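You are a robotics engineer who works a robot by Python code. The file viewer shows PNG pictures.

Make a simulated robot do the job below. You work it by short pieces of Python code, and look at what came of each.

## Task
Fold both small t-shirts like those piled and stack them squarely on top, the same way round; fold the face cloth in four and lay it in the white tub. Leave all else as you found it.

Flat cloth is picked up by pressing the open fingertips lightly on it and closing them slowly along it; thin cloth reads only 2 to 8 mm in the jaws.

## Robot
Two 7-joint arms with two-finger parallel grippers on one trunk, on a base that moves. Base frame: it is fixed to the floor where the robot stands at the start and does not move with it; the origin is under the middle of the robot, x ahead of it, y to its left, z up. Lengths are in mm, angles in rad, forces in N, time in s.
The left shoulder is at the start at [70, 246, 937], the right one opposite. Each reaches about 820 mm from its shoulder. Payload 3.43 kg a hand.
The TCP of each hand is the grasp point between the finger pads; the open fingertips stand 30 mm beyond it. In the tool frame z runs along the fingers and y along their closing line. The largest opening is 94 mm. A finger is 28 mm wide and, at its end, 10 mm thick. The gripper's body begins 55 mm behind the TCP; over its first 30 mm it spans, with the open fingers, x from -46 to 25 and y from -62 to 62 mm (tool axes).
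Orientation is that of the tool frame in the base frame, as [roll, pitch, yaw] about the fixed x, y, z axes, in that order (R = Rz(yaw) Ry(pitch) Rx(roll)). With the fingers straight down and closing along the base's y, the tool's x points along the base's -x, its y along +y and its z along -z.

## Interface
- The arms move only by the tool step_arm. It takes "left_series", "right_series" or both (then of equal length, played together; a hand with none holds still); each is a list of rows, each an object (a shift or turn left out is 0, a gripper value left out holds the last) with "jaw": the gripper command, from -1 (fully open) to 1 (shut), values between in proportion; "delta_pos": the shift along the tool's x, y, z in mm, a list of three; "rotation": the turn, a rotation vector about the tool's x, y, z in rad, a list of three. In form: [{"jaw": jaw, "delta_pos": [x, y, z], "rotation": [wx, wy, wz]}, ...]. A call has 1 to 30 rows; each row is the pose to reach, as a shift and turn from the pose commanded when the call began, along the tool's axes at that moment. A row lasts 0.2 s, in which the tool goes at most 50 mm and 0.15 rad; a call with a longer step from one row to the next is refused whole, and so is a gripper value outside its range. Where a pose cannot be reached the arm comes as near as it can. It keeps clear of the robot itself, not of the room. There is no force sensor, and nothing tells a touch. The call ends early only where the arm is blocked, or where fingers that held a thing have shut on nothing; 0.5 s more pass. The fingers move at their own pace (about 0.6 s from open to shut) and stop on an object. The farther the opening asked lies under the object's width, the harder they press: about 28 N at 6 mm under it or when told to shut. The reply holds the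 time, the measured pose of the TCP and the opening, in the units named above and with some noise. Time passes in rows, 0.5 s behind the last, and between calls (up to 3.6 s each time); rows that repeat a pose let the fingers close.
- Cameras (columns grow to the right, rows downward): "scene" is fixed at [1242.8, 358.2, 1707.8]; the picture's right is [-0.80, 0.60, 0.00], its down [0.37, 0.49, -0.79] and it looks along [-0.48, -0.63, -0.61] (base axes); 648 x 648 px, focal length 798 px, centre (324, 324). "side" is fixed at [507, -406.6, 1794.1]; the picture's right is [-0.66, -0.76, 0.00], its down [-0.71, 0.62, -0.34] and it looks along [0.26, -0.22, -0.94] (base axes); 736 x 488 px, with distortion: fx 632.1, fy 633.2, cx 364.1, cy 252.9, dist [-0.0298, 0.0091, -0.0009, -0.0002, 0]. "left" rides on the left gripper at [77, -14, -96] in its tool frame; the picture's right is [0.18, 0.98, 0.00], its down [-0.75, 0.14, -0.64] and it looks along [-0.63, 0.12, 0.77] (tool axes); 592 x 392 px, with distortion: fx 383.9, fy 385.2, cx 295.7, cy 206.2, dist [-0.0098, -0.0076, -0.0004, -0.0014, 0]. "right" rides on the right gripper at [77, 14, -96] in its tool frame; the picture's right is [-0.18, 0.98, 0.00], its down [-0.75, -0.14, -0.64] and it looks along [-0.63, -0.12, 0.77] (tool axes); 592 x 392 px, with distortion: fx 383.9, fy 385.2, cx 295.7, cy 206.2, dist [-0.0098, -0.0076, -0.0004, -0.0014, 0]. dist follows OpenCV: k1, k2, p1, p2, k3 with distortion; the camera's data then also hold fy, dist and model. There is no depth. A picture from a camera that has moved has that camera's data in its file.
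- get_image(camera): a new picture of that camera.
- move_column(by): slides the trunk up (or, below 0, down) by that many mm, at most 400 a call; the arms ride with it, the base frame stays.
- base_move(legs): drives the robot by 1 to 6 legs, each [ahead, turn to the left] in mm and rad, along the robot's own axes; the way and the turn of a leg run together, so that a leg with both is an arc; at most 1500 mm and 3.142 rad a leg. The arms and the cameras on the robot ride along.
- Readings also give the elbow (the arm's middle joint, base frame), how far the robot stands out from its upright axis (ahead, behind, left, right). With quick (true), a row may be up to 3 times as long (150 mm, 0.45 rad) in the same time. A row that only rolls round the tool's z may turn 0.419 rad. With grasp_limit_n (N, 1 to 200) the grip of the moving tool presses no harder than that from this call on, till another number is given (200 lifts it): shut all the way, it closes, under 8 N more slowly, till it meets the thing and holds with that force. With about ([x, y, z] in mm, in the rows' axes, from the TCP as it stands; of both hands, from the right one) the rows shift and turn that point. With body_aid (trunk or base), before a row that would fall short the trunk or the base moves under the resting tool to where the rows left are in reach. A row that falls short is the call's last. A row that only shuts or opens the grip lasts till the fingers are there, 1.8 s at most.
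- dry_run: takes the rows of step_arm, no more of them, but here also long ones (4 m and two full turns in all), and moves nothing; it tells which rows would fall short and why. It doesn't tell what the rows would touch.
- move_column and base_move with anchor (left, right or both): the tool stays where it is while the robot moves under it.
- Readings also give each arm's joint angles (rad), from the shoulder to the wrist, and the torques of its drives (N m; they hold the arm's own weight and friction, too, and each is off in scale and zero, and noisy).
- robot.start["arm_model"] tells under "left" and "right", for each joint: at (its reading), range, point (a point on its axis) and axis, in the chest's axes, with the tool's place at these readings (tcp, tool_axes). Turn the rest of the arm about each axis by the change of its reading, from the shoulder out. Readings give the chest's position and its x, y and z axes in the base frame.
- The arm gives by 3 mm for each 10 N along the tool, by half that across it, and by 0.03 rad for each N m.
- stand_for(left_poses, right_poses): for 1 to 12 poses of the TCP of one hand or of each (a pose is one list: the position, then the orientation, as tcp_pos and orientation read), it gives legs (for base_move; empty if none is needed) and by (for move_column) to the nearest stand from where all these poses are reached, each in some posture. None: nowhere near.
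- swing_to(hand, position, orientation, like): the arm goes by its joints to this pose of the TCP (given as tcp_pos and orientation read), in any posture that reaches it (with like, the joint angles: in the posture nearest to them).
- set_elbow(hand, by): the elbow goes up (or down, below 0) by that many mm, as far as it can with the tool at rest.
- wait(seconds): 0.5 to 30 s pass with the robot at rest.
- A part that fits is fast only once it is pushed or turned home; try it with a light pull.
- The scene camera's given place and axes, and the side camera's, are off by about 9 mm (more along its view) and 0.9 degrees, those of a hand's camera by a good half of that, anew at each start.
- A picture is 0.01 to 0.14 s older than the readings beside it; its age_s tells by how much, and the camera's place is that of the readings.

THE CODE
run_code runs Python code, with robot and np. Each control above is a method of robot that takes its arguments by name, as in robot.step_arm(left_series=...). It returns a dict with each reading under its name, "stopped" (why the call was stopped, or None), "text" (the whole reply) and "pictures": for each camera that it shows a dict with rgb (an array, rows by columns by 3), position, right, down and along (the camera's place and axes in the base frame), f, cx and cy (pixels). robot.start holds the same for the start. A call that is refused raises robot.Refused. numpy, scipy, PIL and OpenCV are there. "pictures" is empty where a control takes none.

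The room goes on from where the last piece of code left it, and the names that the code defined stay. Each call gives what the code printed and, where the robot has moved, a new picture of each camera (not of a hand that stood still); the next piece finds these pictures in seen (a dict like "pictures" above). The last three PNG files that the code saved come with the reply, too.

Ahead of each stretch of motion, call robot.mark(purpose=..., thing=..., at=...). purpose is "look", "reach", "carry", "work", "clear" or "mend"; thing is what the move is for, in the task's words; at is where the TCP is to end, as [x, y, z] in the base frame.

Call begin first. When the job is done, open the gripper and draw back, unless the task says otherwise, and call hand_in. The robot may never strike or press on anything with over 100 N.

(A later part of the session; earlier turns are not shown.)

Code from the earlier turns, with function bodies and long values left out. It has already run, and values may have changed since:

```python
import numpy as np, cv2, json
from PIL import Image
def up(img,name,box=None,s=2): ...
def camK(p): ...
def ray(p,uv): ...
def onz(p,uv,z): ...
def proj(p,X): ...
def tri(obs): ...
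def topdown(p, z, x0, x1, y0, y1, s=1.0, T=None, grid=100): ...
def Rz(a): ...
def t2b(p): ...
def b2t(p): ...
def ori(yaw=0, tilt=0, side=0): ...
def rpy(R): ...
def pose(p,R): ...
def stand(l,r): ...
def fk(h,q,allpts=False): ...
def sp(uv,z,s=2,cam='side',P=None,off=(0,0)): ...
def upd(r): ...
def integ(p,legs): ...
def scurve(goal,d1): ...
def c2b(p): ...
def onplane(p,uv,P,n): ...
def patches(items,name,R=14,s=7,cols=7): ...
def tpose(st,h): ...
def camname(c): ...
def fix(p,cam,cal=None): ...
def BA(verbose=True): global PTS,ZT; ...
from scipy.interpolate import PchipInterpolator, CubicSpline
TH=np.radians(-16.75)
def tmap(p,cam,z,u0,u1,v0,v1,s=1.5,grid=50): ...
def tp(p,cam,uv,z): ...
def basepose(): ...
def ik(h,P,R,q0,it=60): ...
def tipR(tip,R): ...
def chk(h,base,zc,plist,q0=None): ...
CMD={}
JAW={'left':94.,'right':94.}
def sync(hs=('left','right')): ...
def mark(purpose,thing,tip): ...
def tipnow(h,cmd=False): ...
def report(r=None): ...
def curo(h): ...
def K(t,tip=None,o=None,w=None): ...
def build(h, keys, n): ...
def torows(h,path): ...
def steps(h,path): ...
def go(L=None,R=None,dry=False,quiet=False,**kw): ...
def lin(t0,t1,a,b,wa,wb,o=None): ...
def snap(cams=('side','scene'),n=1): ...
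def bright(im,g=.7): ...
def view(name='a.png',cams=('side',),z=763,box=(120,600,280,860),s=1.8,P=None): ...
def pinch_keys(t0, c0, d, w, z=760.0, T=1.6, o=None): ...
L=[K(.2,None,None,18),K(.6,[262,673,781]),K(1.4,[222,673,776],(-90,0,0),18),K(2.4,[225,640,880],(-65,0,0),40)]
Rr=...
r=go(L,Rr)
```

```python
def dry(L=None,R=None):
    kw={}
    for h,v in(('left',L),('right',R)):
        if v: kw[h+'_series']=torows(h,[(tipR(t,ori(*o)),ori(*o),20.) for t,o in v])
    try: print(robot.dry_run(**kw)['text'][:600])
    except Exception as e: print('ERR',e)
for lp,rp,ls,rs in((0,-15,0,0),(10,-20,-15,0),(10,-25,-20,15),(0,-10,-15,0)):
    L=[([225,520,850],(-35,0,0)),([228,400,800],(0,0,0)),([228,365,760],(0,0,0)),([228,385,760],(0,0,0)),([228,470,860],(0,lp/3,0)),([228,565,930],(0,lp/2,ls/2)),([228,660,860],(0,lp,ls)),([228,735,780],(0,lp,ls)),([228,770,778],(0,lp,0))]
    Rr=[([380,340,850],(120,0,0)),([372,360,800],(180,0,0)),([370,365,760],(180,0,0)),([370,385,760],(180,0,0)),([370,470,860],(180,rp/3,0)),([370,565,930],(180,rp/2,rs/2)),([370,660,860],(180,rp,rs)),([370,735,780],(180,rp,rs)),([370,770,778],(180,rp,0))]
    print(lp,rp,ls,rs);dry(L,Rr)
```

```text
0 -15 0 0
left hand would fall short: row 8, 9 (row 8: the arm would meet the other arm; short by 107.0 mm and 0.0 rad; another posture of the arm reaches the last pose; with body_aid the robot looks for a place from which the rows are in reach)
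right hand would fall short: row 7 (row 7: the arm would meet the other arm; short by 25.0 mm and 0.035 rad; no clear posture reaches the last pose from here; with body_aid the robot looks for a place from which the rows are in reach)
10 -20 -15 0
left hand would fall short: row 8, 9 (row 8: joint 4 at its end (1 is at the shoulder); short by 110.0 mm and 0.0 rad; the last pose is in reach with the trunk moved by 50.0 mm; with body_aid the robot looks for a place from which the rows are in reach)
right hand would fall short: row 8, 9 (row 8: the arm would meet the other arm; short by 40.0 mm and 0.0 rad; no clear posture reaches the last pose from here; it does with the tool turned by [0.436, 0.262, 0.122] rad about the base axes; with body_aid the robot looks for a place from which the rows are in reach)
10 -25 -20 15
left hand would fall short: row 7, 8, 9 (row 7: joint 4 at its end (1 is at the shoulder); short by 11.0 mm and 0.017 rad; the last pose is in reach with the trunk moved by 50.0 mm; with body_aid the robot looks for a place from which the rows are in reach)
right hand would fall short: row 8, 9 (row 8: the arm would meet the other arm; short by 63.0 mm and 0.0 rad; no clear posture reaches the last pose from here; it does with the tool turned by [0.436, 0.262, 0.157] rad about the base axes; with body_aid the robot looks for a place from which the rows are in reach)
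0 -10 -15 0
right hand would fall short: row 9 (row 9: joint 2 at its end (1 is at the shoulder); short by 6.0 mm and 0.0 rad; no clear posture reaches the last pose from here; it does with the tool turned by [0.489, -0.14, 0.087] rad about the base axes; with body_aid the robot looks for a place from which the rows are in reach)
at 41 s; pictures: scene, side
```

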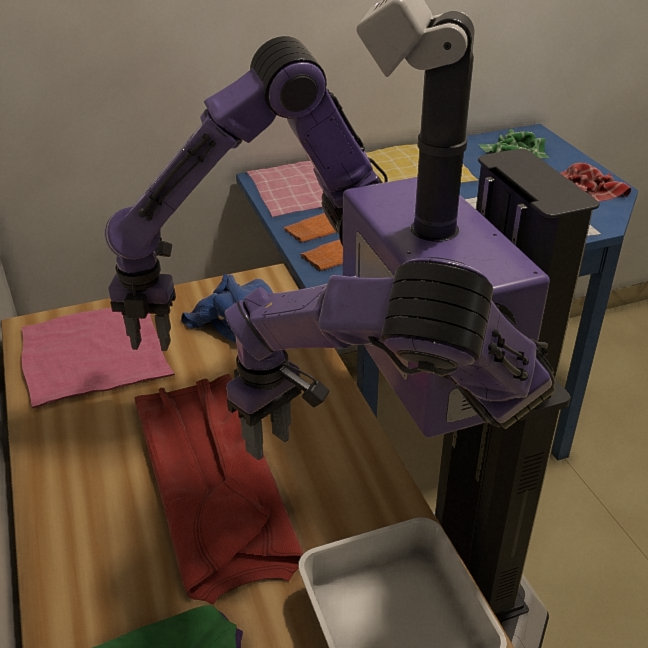

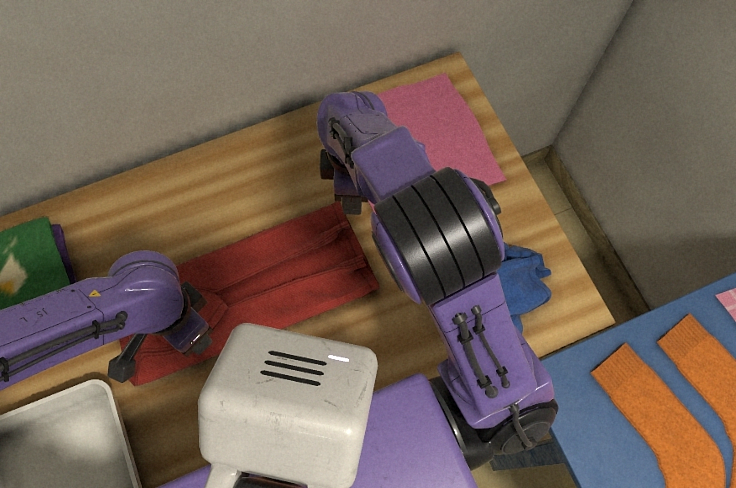

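```python
def dry(L=None,R=None,base=None,dz=0):
    kw={};b=basepose()
    for h,v in(('left',L),('right',R)):
        if not v: continue
        path=[]
        for t,o in v:
            t=np.array(t,float);Rm=ori(*o)
            if base is not None:
                a=b[2]-np.radians(base[2]);t=Rz(a)@(t-[base[0],base[1],0])+[b[0],b[1],0];Rm=Rz(a)@Rm
            t[2]-=dz
            path.append((tipR(t,Rm),Rm,20.))
        kw[h+'_series']=torows(h,path)
    try:
        tx=robot.dry_run(**kw)['text']
        import re
        print('   ',' | '.join(re.sub(r'; with body_aid.*','',l)[:230] for l in tx.split('\n')))
    except Exception as e: print('ERR',e)
for base in((-114,556,5),(-114,556,9),(-114,556,12)):
  for lp,rp,ls,rs in((0,-5,-20,0),(0,0,-25,15),(0,-10,-25,15)):
    L=[([205,520,850],(-35,0,0)),([228,400,800],(0,0,0)),([228,365,760],(0,0,0)),([228,385,760],(0,0,0)),([228,470,860],(0,lp/3,0)),([228,565,930],(0,lp/2,ls/2)),([228,660,860],(0,lp,ls)),([228,735,780],(0,lp,ls)),([228,770,778],(0,lp,ls/2))]
    Rr=[([380,360,850],(120,0,0)),([372,360,800],(180,0,0)),([370,365,760],(180,0,0)),([370,385,760],(180,0,0)),([370,470,860],(180,rp/3,0)),([370,565,930],(180,rp/2,rs/2)),([370,660,860],(180,rp,rs)),([370,735,780],(180,rp,rs)),([370,770,778],(180,rp,0))]
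    print(base,lp,rp,ls,rs);dry(L,Rr,base)
```

```text
(-114, 556, 5) 0 -5 -20 0
    every row is in reach
(-114, 556, 5) 0 0 -25 15
    right hand would fall short: row 8, 9 (row 8: joint 2 at its end (1 is at the shoulder); short by 20.0 mm and 0.0 rad; another posture of the arm reaches the last pose
(-114, 556, 5) 0 -10 -25 15
    every row is in reach
(-114, 556, 9) 0 -5 -20 0
    left hand would fall short: row 3 (row 3: the arm would meet the robot's body; short by 20.0 mm and 0.0 rad; another posture of the arm reaches the last pose
(-114, 556, 9) 0 0 -25 15
    left hand would fall short: row 3 (row 3: the arm would meet the robot's body; short by 20.0 mm and 0.0 rad; another posture of the arm reaches the last pose
(-114, 556, 9) 0 -10 -25 15
    left hand would fall short: row 3 (row 3: the arm would meet the robot's body; short by 20.0 mm and 0.0 rad; another posture of the arm reaches the last pose
(-114, 556, 12) 0 -5 -20 0
    left hand would fall short: row 3, 4 (row 3: joint 2 at its end (1 is at the shoulder); short by 43.0 mm and 0.0 rad; another posture of the arm reaches the last pose
(-114, 556, 12) 0 0 -25 15
    left hand would fall short: row 3, 4 (row 3: joint 2 at its end (1 is at the shoulder); short by 43.0 mm and 0.0 rad; another posture of the arm reaches the last pose
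(-114, 556, 12) 0 -10 -25 15
    left hand would fall short: row 3, 4 (row 3: joint 2 at its end (1 is at the shoulder); short by 43.0 mm and 0.0 rad; another posture of the arm reaches the last pose
at 41 s; pictures: scene, side
```

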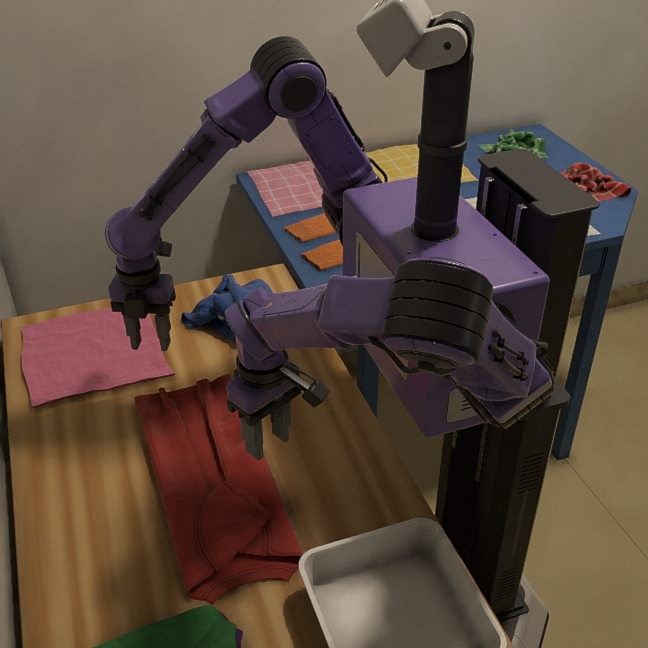

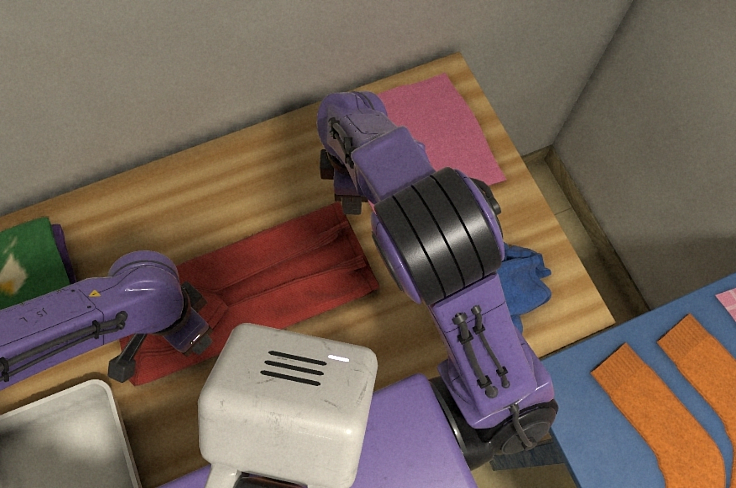

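```python
mark('reach','red t-shirt',[227,366,762])
r=upd(robot.base_move(legs=[[0.,float(np.radians(4.6)-basepose()[2])]]));sync();report(r)
print(curo('left'),curo('right'))
L=[K(1.6,[212,500,850]),K(2.6,[224,390,810],(0,0,0)),K(3.4,[227,366,783],(0,0,0),40)]
Rr=[K(1.0,[385,362,860]),K(2.4,[380,364,815]),K(3.4,[371,366,783],(180,0,0),40)]
r=go(L,Rr)
```

```text
left tip [216.7 667.7 880. ] cmd [216.7 667.7 880. ] w 39.8 q [ 2.6  0.4  0.8  2.3 -0.6 -1.1  0.5] elb [  91.  926. 1273.]
right tip [355.4 373.  871. ] cmd [355.4 373.  871. ] w 39.6 q [ 2.8 -0.2 -0.   2.   0.5 -0.9 -1. ] elb [ 103.  380. 1312.]
base [-114.3  558.2    4.8] zc 1057.6 t 42.0
[-60.5   0.2   0.2] [69.4 -0.  -0.1]
Traceback (most recent call last):
  File "code29", line 7, in <module>
    r=go(L,Rr)
  File "code14", line 45, in go
    r=upd(robot.step_arm(**{h+'_series':torows(h,p) for h,p in paths.items()},**kw))
          ~~~~~~~~~~~~~~^^^^^^^^^^^^^^^^^^^^^^^^^^^^^^^^^^^^^^^^^^^^^^^^^^^^^^^^^^^
Refused: row 8 steps farther than a row can; nothing moved
at 42 s; pictures: scene, right, left, side
```

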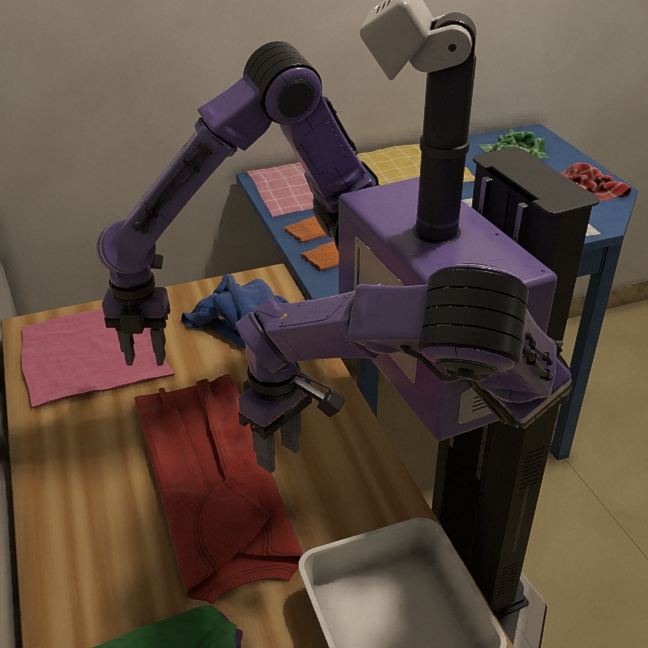

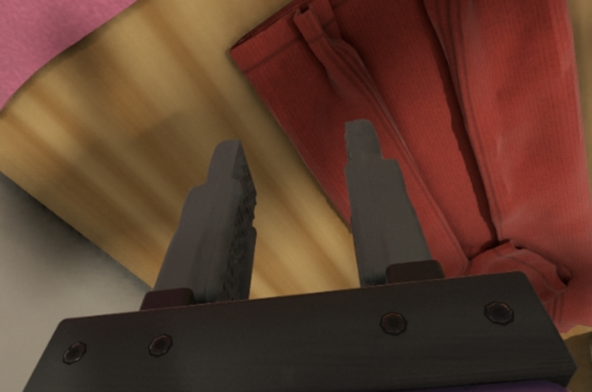

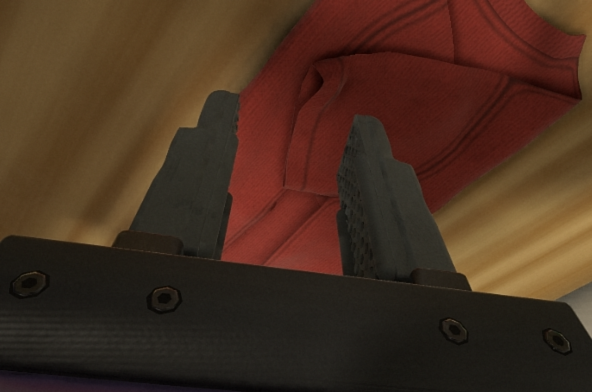

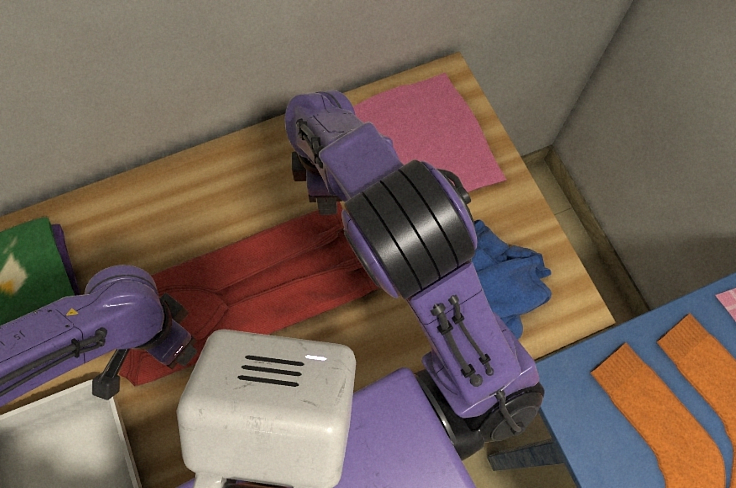

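```python
from scipy.interpolate import CubicHermiteSpline
def build(h,keys,n,sc=1.):
    ts=np.arange(1,n+1)*.2/sc;out=[]
    for j,x0 in((1,tipnow(h,True)),(2,curo(h)),(3,np.array([JAW[h]]))):
        T=[0.];X=[np.array(x0,float)]
        for k in keys:
            if k[j] is not None:
                x=np.atleast_1d(np.array(k[j],float))
                if j==2: x=np.r_[x,np.zeros(3-len(x))]
                T.append(k[0]);X.append(x)
        if len(T)==1: out.append(np.tile(X[0],(n,1)));continue
        X=np.array(X);T=np.array(T)
        if j==2 and abs(X[0,0])>150: X[0,0]+=360*np.round((X[1,0]-X[0,0])/360)
        if j==3: out.append(np.interp(ts,T,X[:,0])[:,None]);continue
        D=PchipInterpolator(T,X).derivative()(T);D[0]*=.45;D[-1]*=.3
        out.append(CubicHermiteSpline(T,X,D)(np.minimum(ts,T[-1])))
    return [(tipR(out[0][i],ori(*out[1][i])),ori(*out[1][i]),float(out[2][i][0])) for i in range(n)]
def go(L=None,R=None,dry=False,quiet=False,check=False,**kw):
    ks={h:k for h,k in(('left',L),('right',R)) if k}
    n0=int(round(max(k[0] for v in ks.values() for k in v)/.2));n=n0
    while True:
        paths={h:build(h,v,n,n/n0) for h,v in ks.items()}
        st=np.max([steps(h,p) for h,p in paths.items()],0)
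        lim=3 if kw.get('quick') else 1
        if st[0]<49*lim and st[1]<.147*lim: break
        n+=1
    if n!=n0: print('rows',n0,'->',n)
    assert n<=30,n
    if dry or check:
        r=robot.dry_run(**{h+'_series':torows(h,p) for h,p in paths.items()})
        if dry or 'every row is in reach' not in r['text']: print(r['text'][:700]);return None
    r=upd(robot.step_arm(**{h+'_series':torows(h,p) for h,p in paths.items()},**kw))
    for h,p in paths.items():
        CMD[h]=p[-1][:2];JAW[h]=p[-1][2]
    if r['stopped']: print('STOPPED:',r['stopped'],r['text'][:400]);sync(list(paths))
    if not quiet: report()
    return r
r=go(L,Rr,check=True)
```

```text
rows 17 -> 18
left tip [227.2 363.4 782.1] cmd [227. 366. 783.] w 39.8 q [ 1.5 -0.4  1.4  1.3 -1.  -1.7  2.1] elb [ 203.  694. 1050.]
right tip [370.9 364.2 782.4] cmd [371. 366. 783.] w 39.6 q [ 2.5  0.2  0.2  1.9 -0.3 -0.7 -2.4] elb [ 180.  273. 1263.]
base [-114.1  555.7    4.7] zc 1060.1 t 47.5
at 47 s; pictures: scene, right, left, side
```

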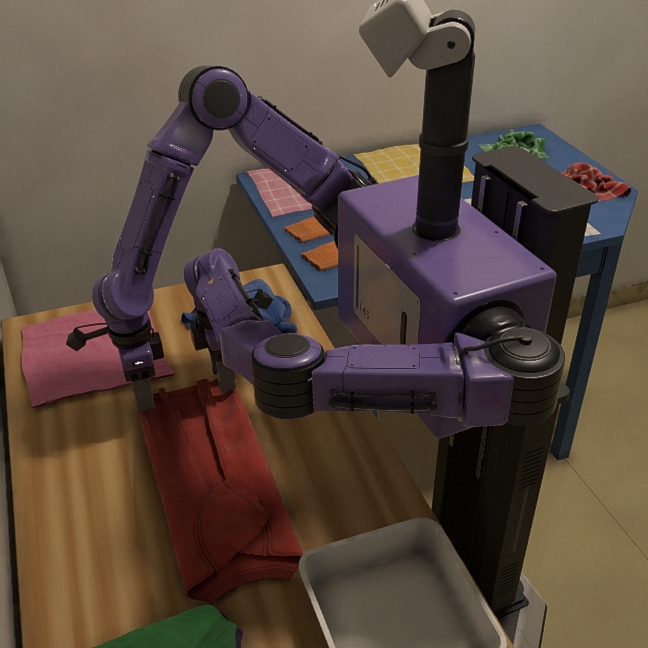

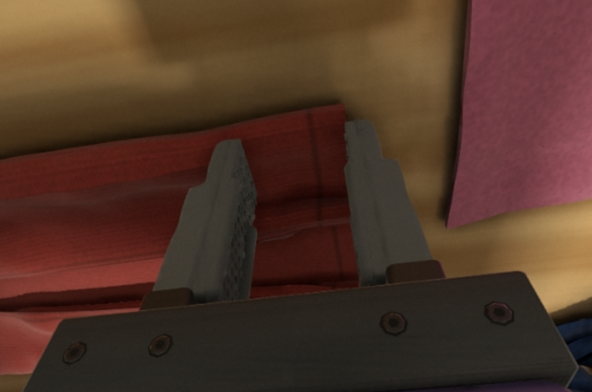

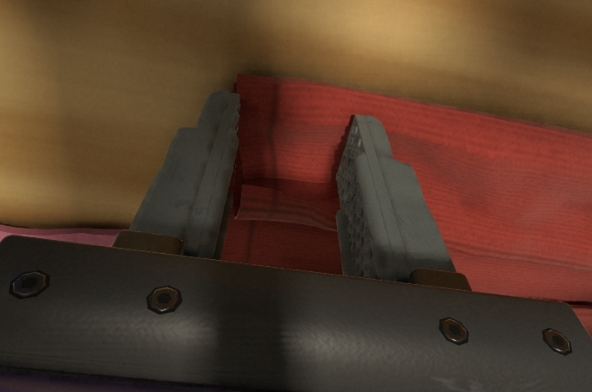

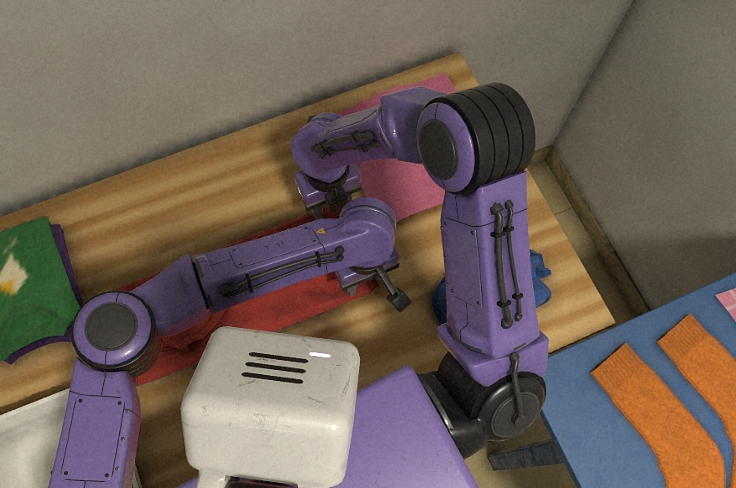

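```python
sync()
a=tp(seen['left'],'left',(239,74),765);b=tp(seen['right'],'right',(344,104),765);print(a,b)
cl=[a[0]+16,a[1]+25];cr=[b[0]-16,b[1]+25]
L=[K(.4,cl+[770],(0,0,0)),K(.8,cl+[761])]+pinch_keys(.8,cl,[0,1],40,761)
Rr=[K(.4,cr+[770],(180,0,0)),K(.8,cr+[761])]+pinch_keys(.8,cr,[0,1],40,761)
r=go(L,Rr)
P=r['pictures']
Image.fromarray(bright(np.hstack([cv2.resize(P[h]['rgb'][50:200,190:410],None,fx=3,fy=3,interpolation=cv2.INTER_CUBIC) for h in('left','right')]))).save('a.png')
```

```text
[212.7 341.2 765. ] [383.  342.4 765. ]
left tip [227.5 383.9 764.9] cmd [228.7 384.7 761. ] w 7.5 q [ 1.5 -0.3  1.4  1.4 -1.1 -1.7  2.1] elb [ 212.  717. 1043.]
right tip [366.5 384.9 764.5] cmd [367.  385.9 761. ] w 5.0 q [ 2.4  0.2  0.2  1.9 -0.3 -0.6 -2.4] elb [ 190.  292. 1255.]
base [-115.4  555.8    4.7] zc 1059.1 t 50.5
Traceback (most recent call last):
  File "code31", line 9, in <module>
    Image.fromarray(bright(np.hstack([cv2.resize(P[h]['rgb'][50:200,190:410],None,fx=3,fy=3,interpolation=cv2.INTER_CUBIC) for h in('left','right')]))).save('a.png')
                                                 ~^^^
KeyError: 'left'
at 51 s; pictures: scene, right, left, side
```

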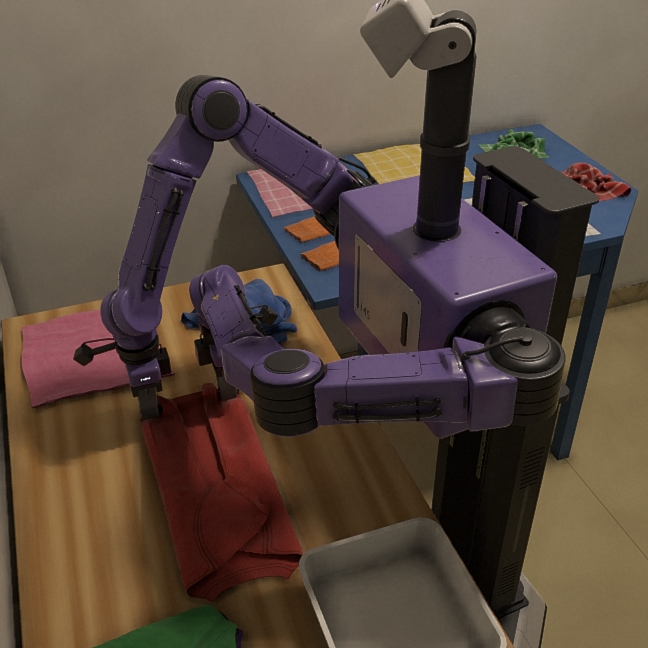

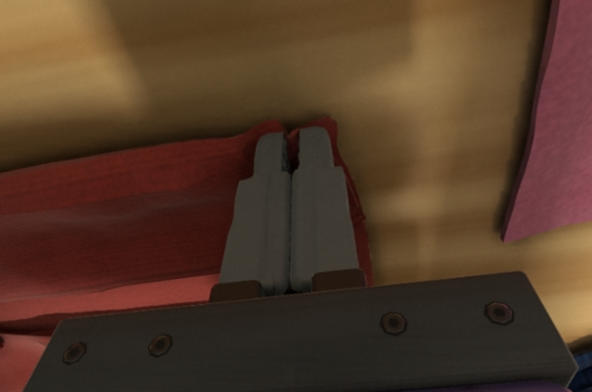

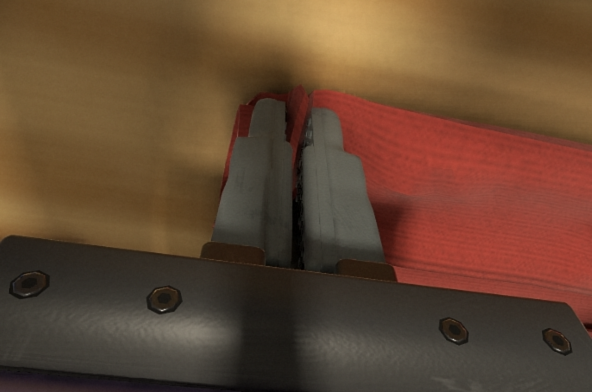

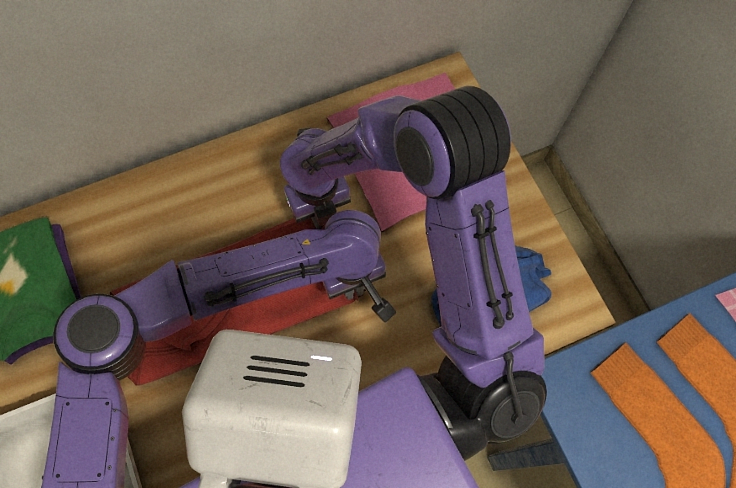

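```python
def hands(name='a.png',box=(190,50,410,200),s=3,P=None):
    P=P or snap(('left','right'))
    Image.fromarray(bright(np.hstack([cv2.resize(P[h]['rgb'][box[1]:box[3],box[0]:box[2]],None,fx=s,fy=s,interpolation=cv2.INTER_CUBIC) for h in('left','right')]))).save(name)
way=[(.6,400,792),(1.3,465,862),(2.1,561,928),(2.9,660,872),(3.8,737,790)]
L=[K(t,[228,v,z]) for t,v,z in way]+[K(2.1,None,(0,0,-8)),K(3.8,None,(0,0,-18))]
Rr=[K(t,[367,v,z]) for t,v,z in way]+[K(2.1,None,(180,-3,0)),K(3.8,None,(180,-6,8))]
mark('work','red t-shirt',[228,737,790])
r=go(L,Rr,check=True)
```

```text
left tip [229.2 738.1 788.6] cmd [228. 737. 790.] w 7.0 q [ 1.3  1.2  1.7  2.3 -1.2 -1.5  1.4] elb [  35. 1078. 1024.]
right tip [368.  736.8 790.5] cmd [367. 737. 790.] w 5.0 q [ 1.7 -0.3  1.2  0.9 -0.8 -1.7 -1.3] elb [ 228.  460. 1080.]
base [-114.1  555.8    4.7] zc 1058.0 t 56.5
at 57 s; pictures: scene, right, left, side
```

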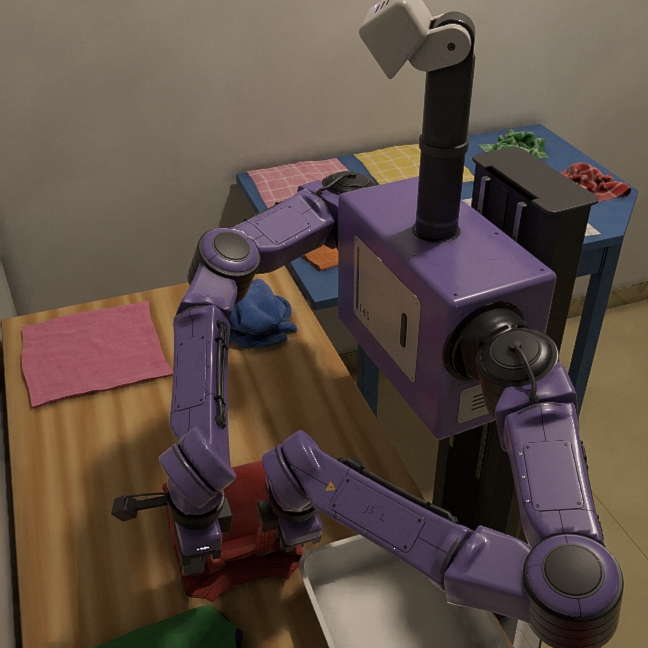

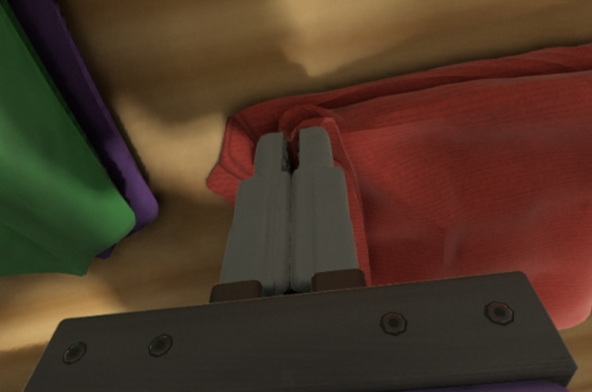

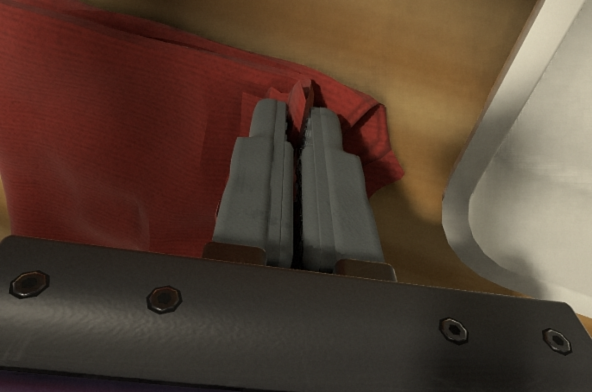

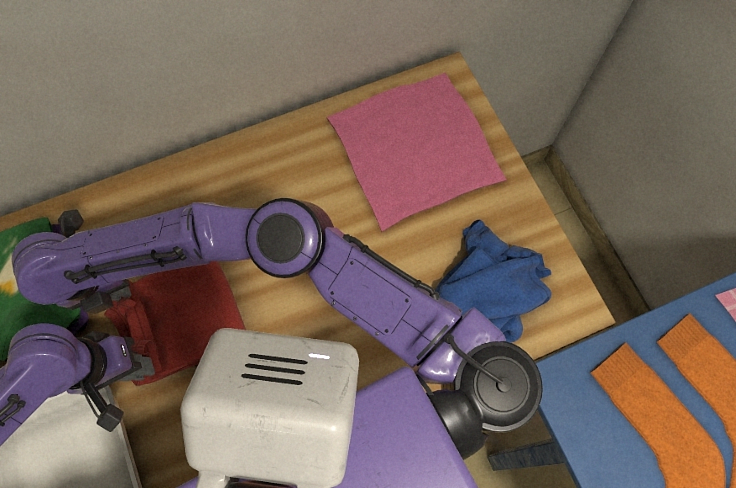

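```python
view(cams=('side','right'),z=772,box=(180,440,510,830),s=2.2)
```

```text
at 57 s; pictures: a.png
```

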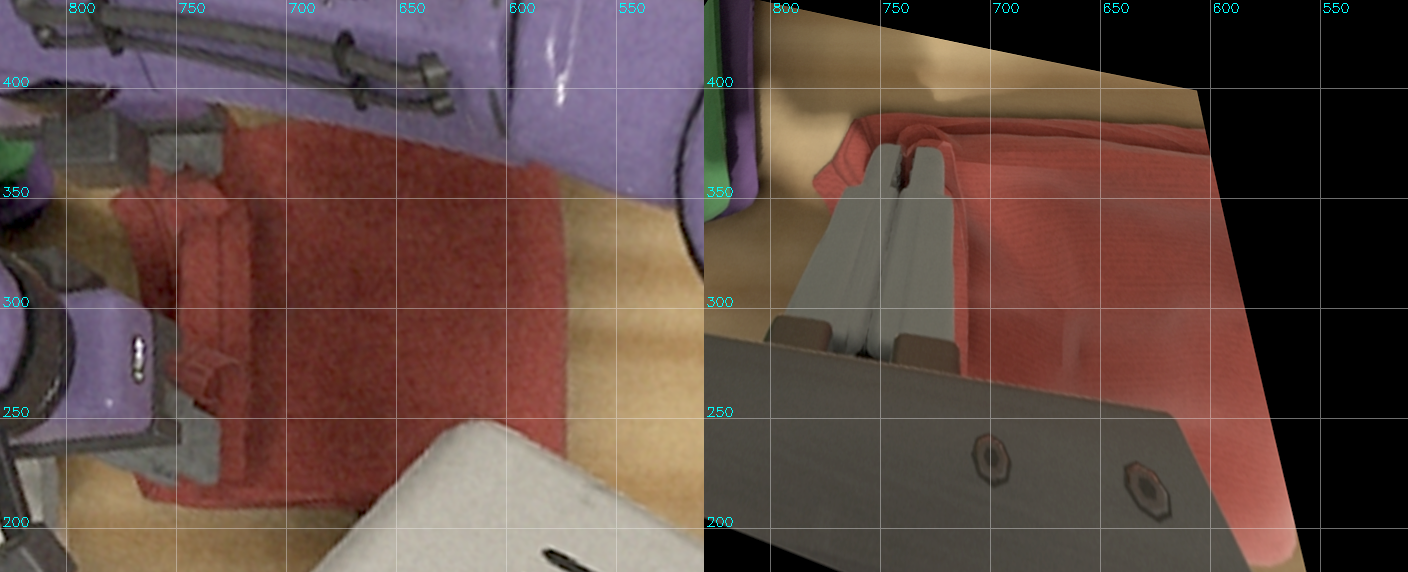

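```python
L=[K(.2,None,None,18),K(.6,[228,742,786],(0,0,-14)),K(1.2,[228,758,784],(0,0,-8),18),K(1.8,[228,745,835],(0,0,-8),30),K(2.8,[228,620,835]),K(3.6,[228,587,795],(0,0,9),44)]
Rr=[K(.2,None,None,18),K(.6,[367,744,785],(180,-6,5)),K(1.2,[367,766,782],(180,-6,0),18),K(1.8,[367,750,835],(180,-5,0),30),K(2.8,[367,620,835]),K(3.6,[367,587,795],(180,0,-9),44)]
mark('reach','red t-shirt',[228,587,770])
r=go(L,Rr,check=True)
if r: view(cams=('side','left','right'),z=772,box=(180,440,530,830),s=1.7,P=snap(('side','left','right')))
```

```text
left tip [228.4 587.6 794.2] cmd [228. 587. 795.] w 45.0 q [ 1.6  0.3  1.4  2.  -1.  -1.9  2.2] elb [ 215.  887. 1059.]
right tip [367.8 586.5 794.8] cmd [367. 587. 795.] w 42.2 q [ 1.7  0.4  1.3  1.7 -1.  -1.4 -1.4] elb [ 257.  244. 1090.]
base [-114.1  556.     4.7] zc 1058.3 t 62.0
at 62 s; pictures: scene, right, left, side, a.png
```

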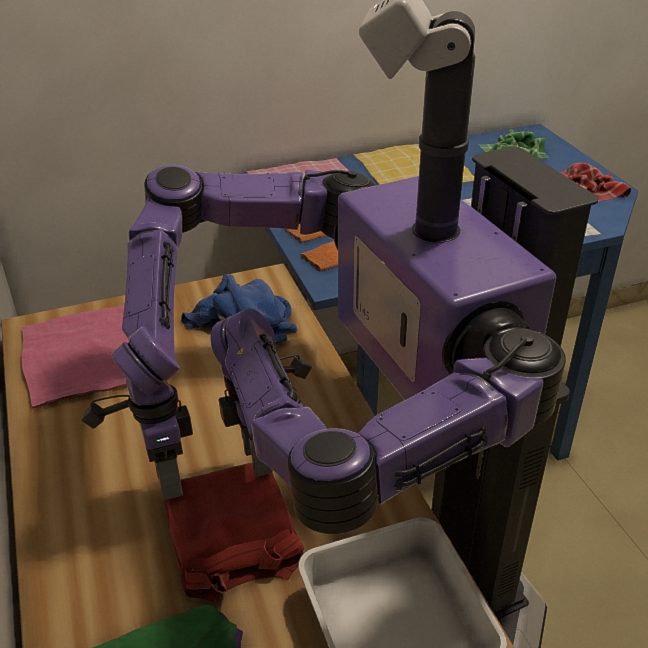

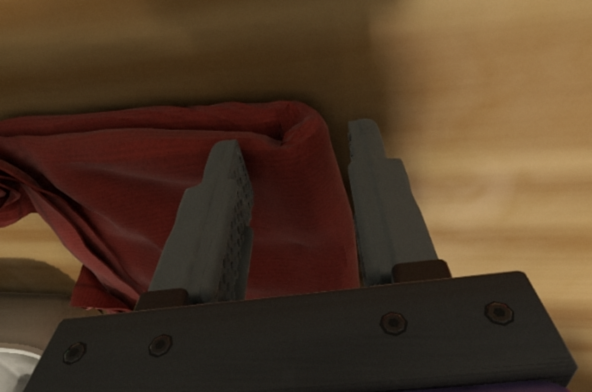

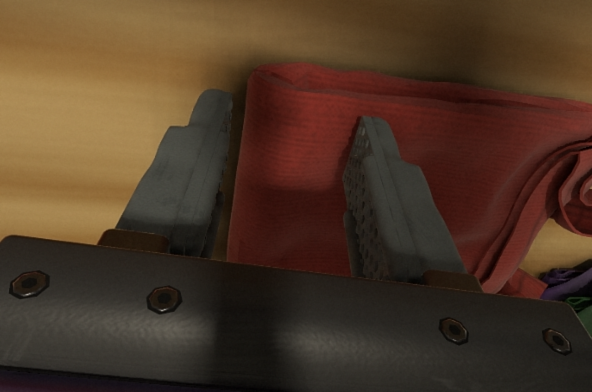

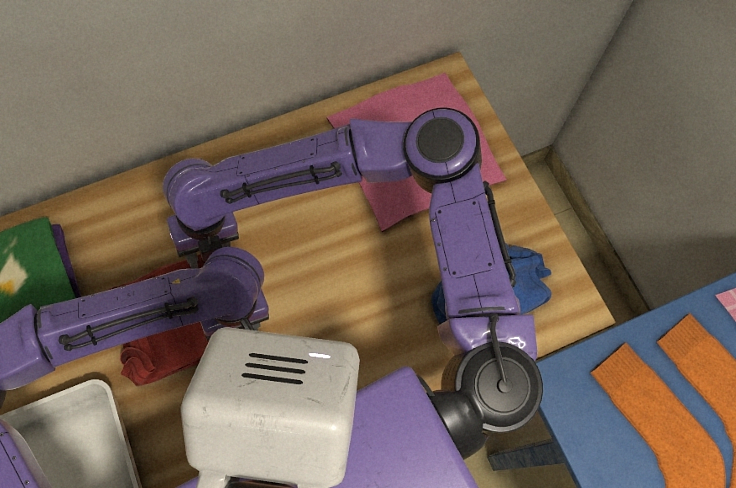

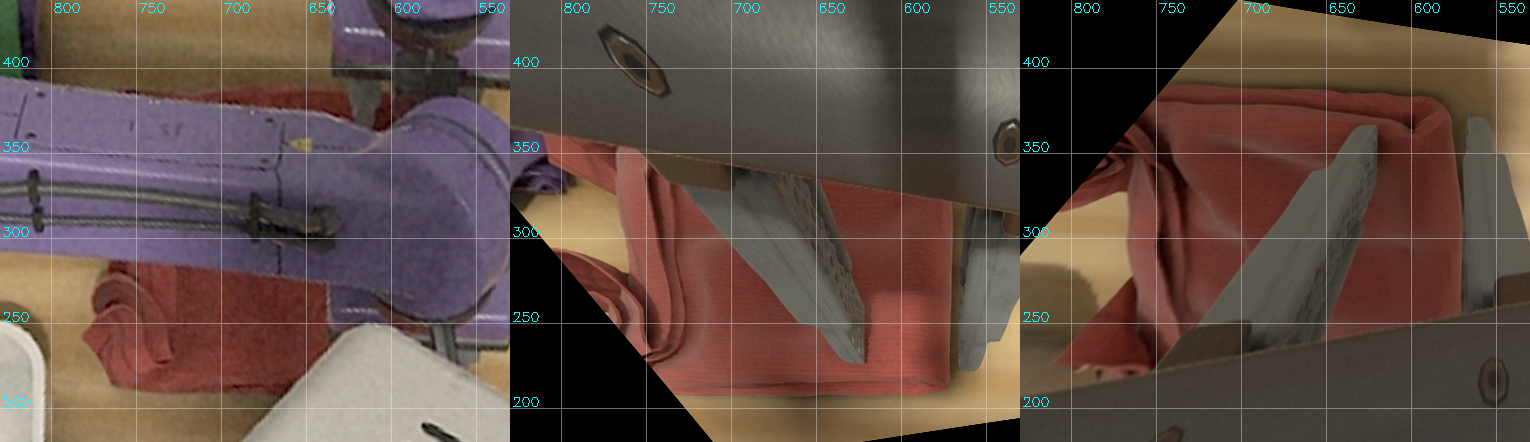

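```python
def pinch3(t0,c0,c1,w,T=1.6):
    n=int(round(T/.2));c0=np.array(c0,float);c1=np.array(c1,float)
    return [K(t0+.2*i,c0+(c1-c0)*min(i,n)/n,None,w*(1-(i-1)/n)) for i in range(1,n+2)]
cl=np.array([227,588,763.]);cr=np.array([364,590,763.]);d=np.array([0,17,3.])
L=[K(.5,cl+[0,0,10],(0,0,9),44),K(1.,cl)]+pinch3(1.,cl,cl+d,44)
Rr=[K(.5,cr+[0,0,10],(180,0,-9),44),K(1.,cr)]+pinch3(1.,cr,cr+d,44)
r=go(L,Rr,check=True);hands()
```

```text
left tip [227.5 604.5 768. ] cmd [227. 605. 766.] w 8.1 q [ 1.5  0.3  1.4  2.  -1.1 -1.9  2.2] elb [ 210.  902. 1043.]
right tip [364.2 606.4 768.3] cmd [364. 607. 766.] w 8.1 q [ 1.7  0.4  1.3  1.6 -1.1 -1.4 -1.4] elb [ 261.  264. 1072.]
base [-114.9  555.3    4.7] zc 1057.2 t 65.3
at 66 s; pictures: scene, right, left, side, a.png
```

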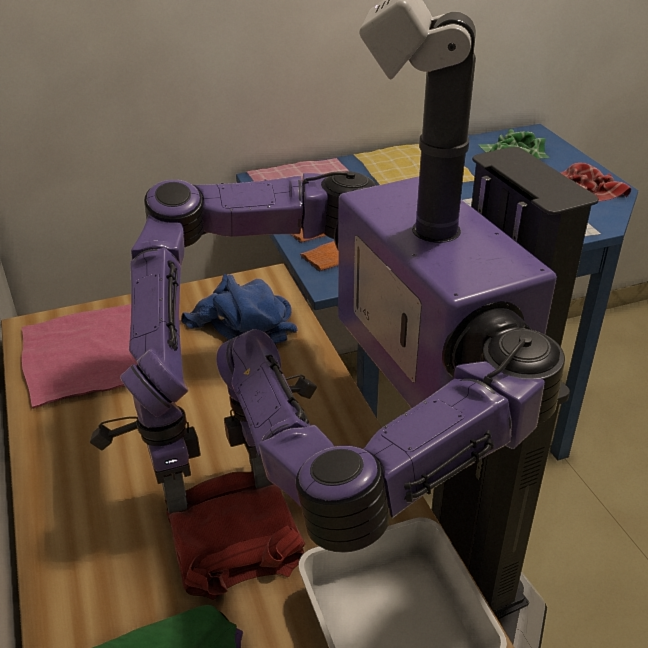

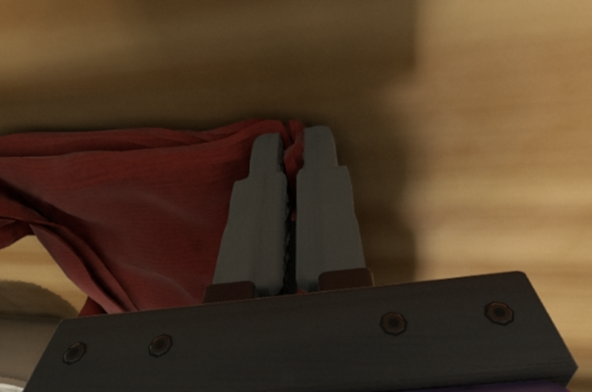

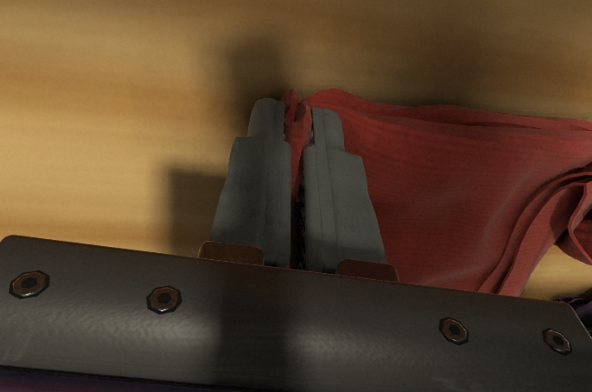

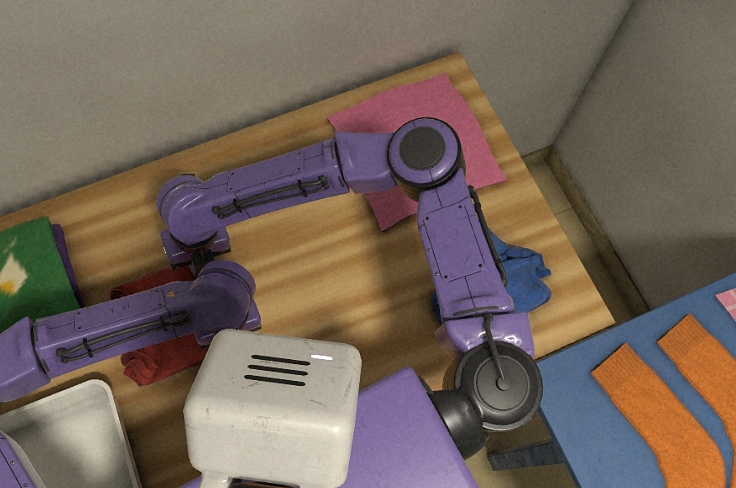

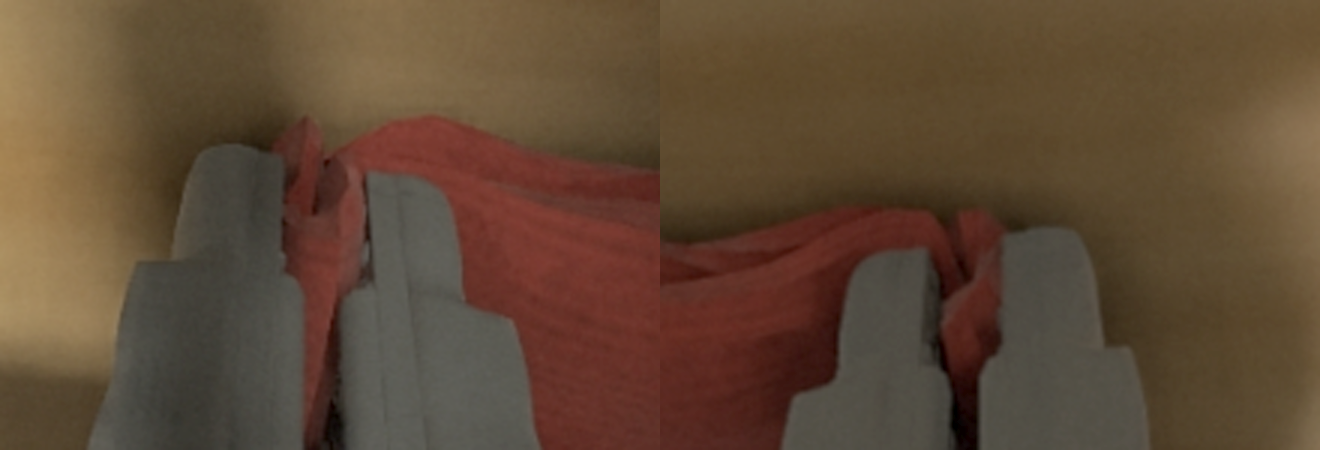

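```python
def pair(t,c,phi,hs,side=0,w=None,dl=0,dr=0):
    # two hands holding one edge; phi 0: left hand nearer, right farther; side>0: fingers lean to the pair's 'forward' (+v at phi 0, +u at phi -90)
    a=np.radians(phi);e=np.array([np.cos(a),np.sin(a),0]);c=np.array(c,float)
    return K(t,c-hs*e,(phi,dl,side),w),K(t,c+hs*e,(180+phi,dr,-side),w)
def pgo(ks,**kw): return go([k[0] for k in ks],[k[1] for k in ks],**kw)
hs=68.5
mark('carry','red t-shirt',[364,710,1020])
ks=[pair(.6,[296,615,800],0,hs,6),pair(1.4,[298,660,885],0,hs,2),pair(2.2,[305,690,975],-10,hs,0),pair(3.,[322,700,1012],-35,hs),pair(4.2,[345,705,1020],-78,hs),pair(5.4,[364,710,1020],-112,hs)]
r=pgo(ks,check=True)
```

```text
left tip [ 391.   774.3 1019.5] cmd [ 389.7  773.5 1020. ] w 7.5 q [ 1.8  0.7  1.8  1.5 -0.4 -2.5 -0.2] elb [ 157.  985. 1119.]
right tip [ 338.3  645.9 1020.4] cmd [ 338.3  646.5 1020. ] w 7.6 q [ 2.5 -0.   1.   1.4 -0.  -1.7  0.4] elb [ 162.  362. 1277.]
base [-114.   555.9    4.7] zc 1057.7 t 71.5
at 72 s; pictures: scene, right, left, side
```

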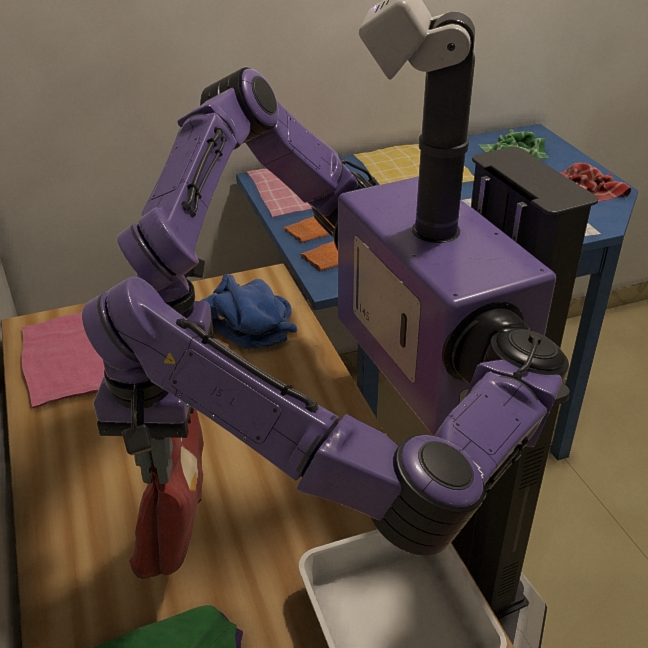

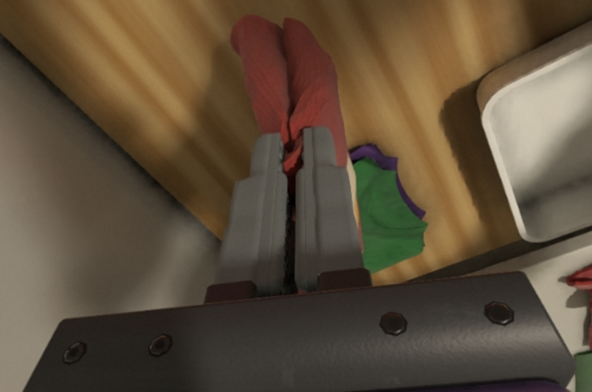

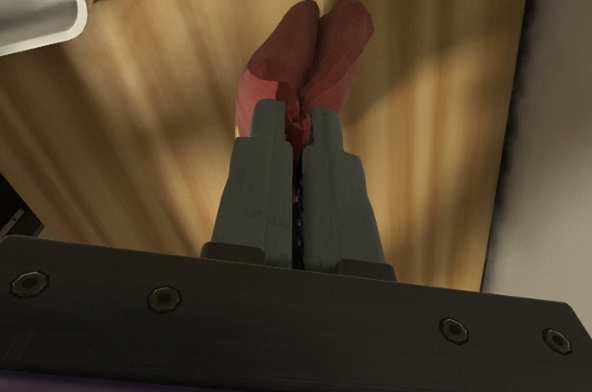

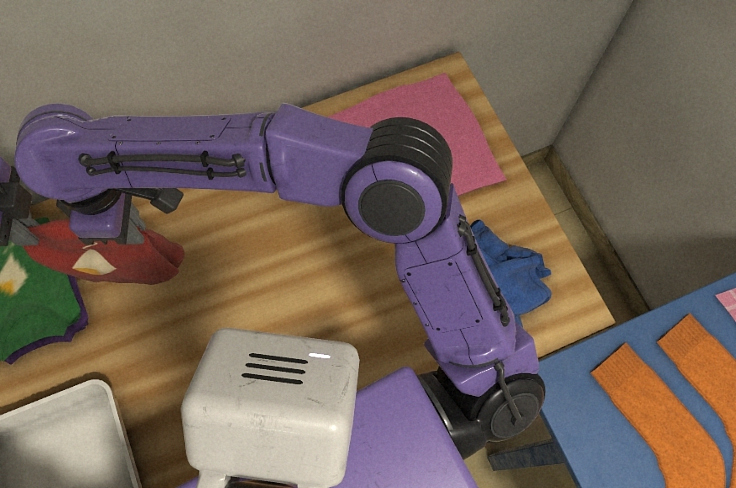

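```python
P4=dict(seen)
a=cv2.resize(P4['scene']['rgb'][400:600,100:230],None,fx=3,fy=3,interpolation=cv2.INTER_CUBIC)
b=cv2.resize(P4['side']['rgb'][170:370,0:200],None,fx=3,fy=3,interpolation=cv2.INTER_CUBIC)
c=tmap(P4['right'],'right',785,200,600,750,1100,1.5)
Image.fromarray(bright(np.hstack([a,b,c]),.6)).save('a.png')
for uv in[(133,573),(160,575),(178,568)]:
    print(uv,b2t(onplane(fix(P4['scene'],'scene'),uv,t2b([390,773,0]),Rz(TH-np.radians(22))@np.array([0,1,0]))))
```

```text
(133, 573) [445.2 750.7 827.4]
(160, 575) [412.6 763.9 824.5]
(178, 568) [388.9 773.5 840.4]
at 72 s; pictures: a.png
```

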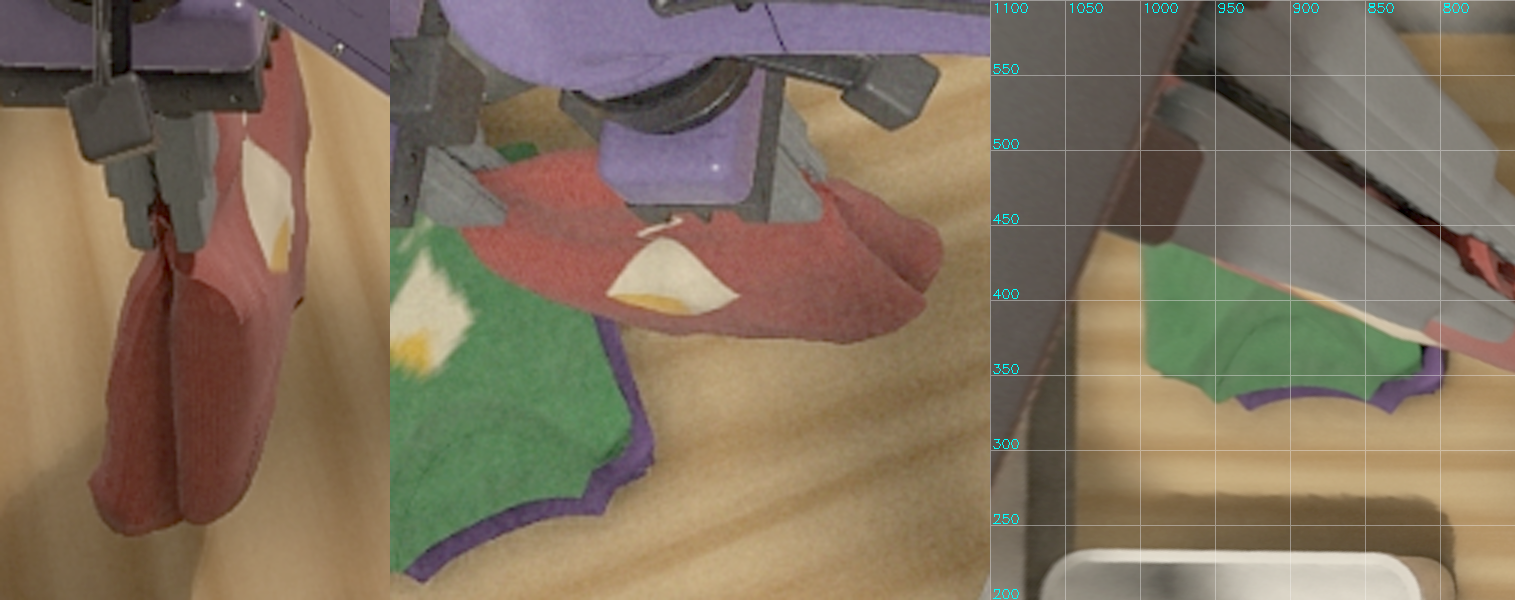

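```python
b=basepose();legs=[[93.,float(np.radians(28)-b[2])]];print(integ(b,legs))
mark('carry','red t-shirt',[350,915,1020])
r=upd(robot.base_move(legs=legs));print(r['stopped'])
P5=snap(('left','right','side','scene'));sync();report(r);print(curo('left'),curo('right'))
Image.fromarray(bright(np.hstack([tmap(P5[c],c,787,250,620,760,1060,1.6) for c in('left','right','side')]))).save('a.png')
```

```text
[-25.3 581.9   0.5]
None
left tip [ 352.7  978.7 1018.6] cmd [ 352.7  978.7 1018.6] w 7.5 q [ 1.8  0.7  1.8  1.5 -0.4 -2.5 -0.2] elb [  55. 1082. 1119.]
right tip [ 353.6  840.2 1019.5] cmd [ 353.6  840.2 1019.5] w 7.6 q [ 2.5 -0.   1.   1.4 -0.  -1.6  0.4] elb [ 301.  509. 1278.]
base [-27.5 581.5  27.6] zc 1057.6 t 74.2
[-89.3   0.1   0.3] [90.5  0.3 -0.3]
at 75 s; pictures: scene, right, left, side, a.png
```

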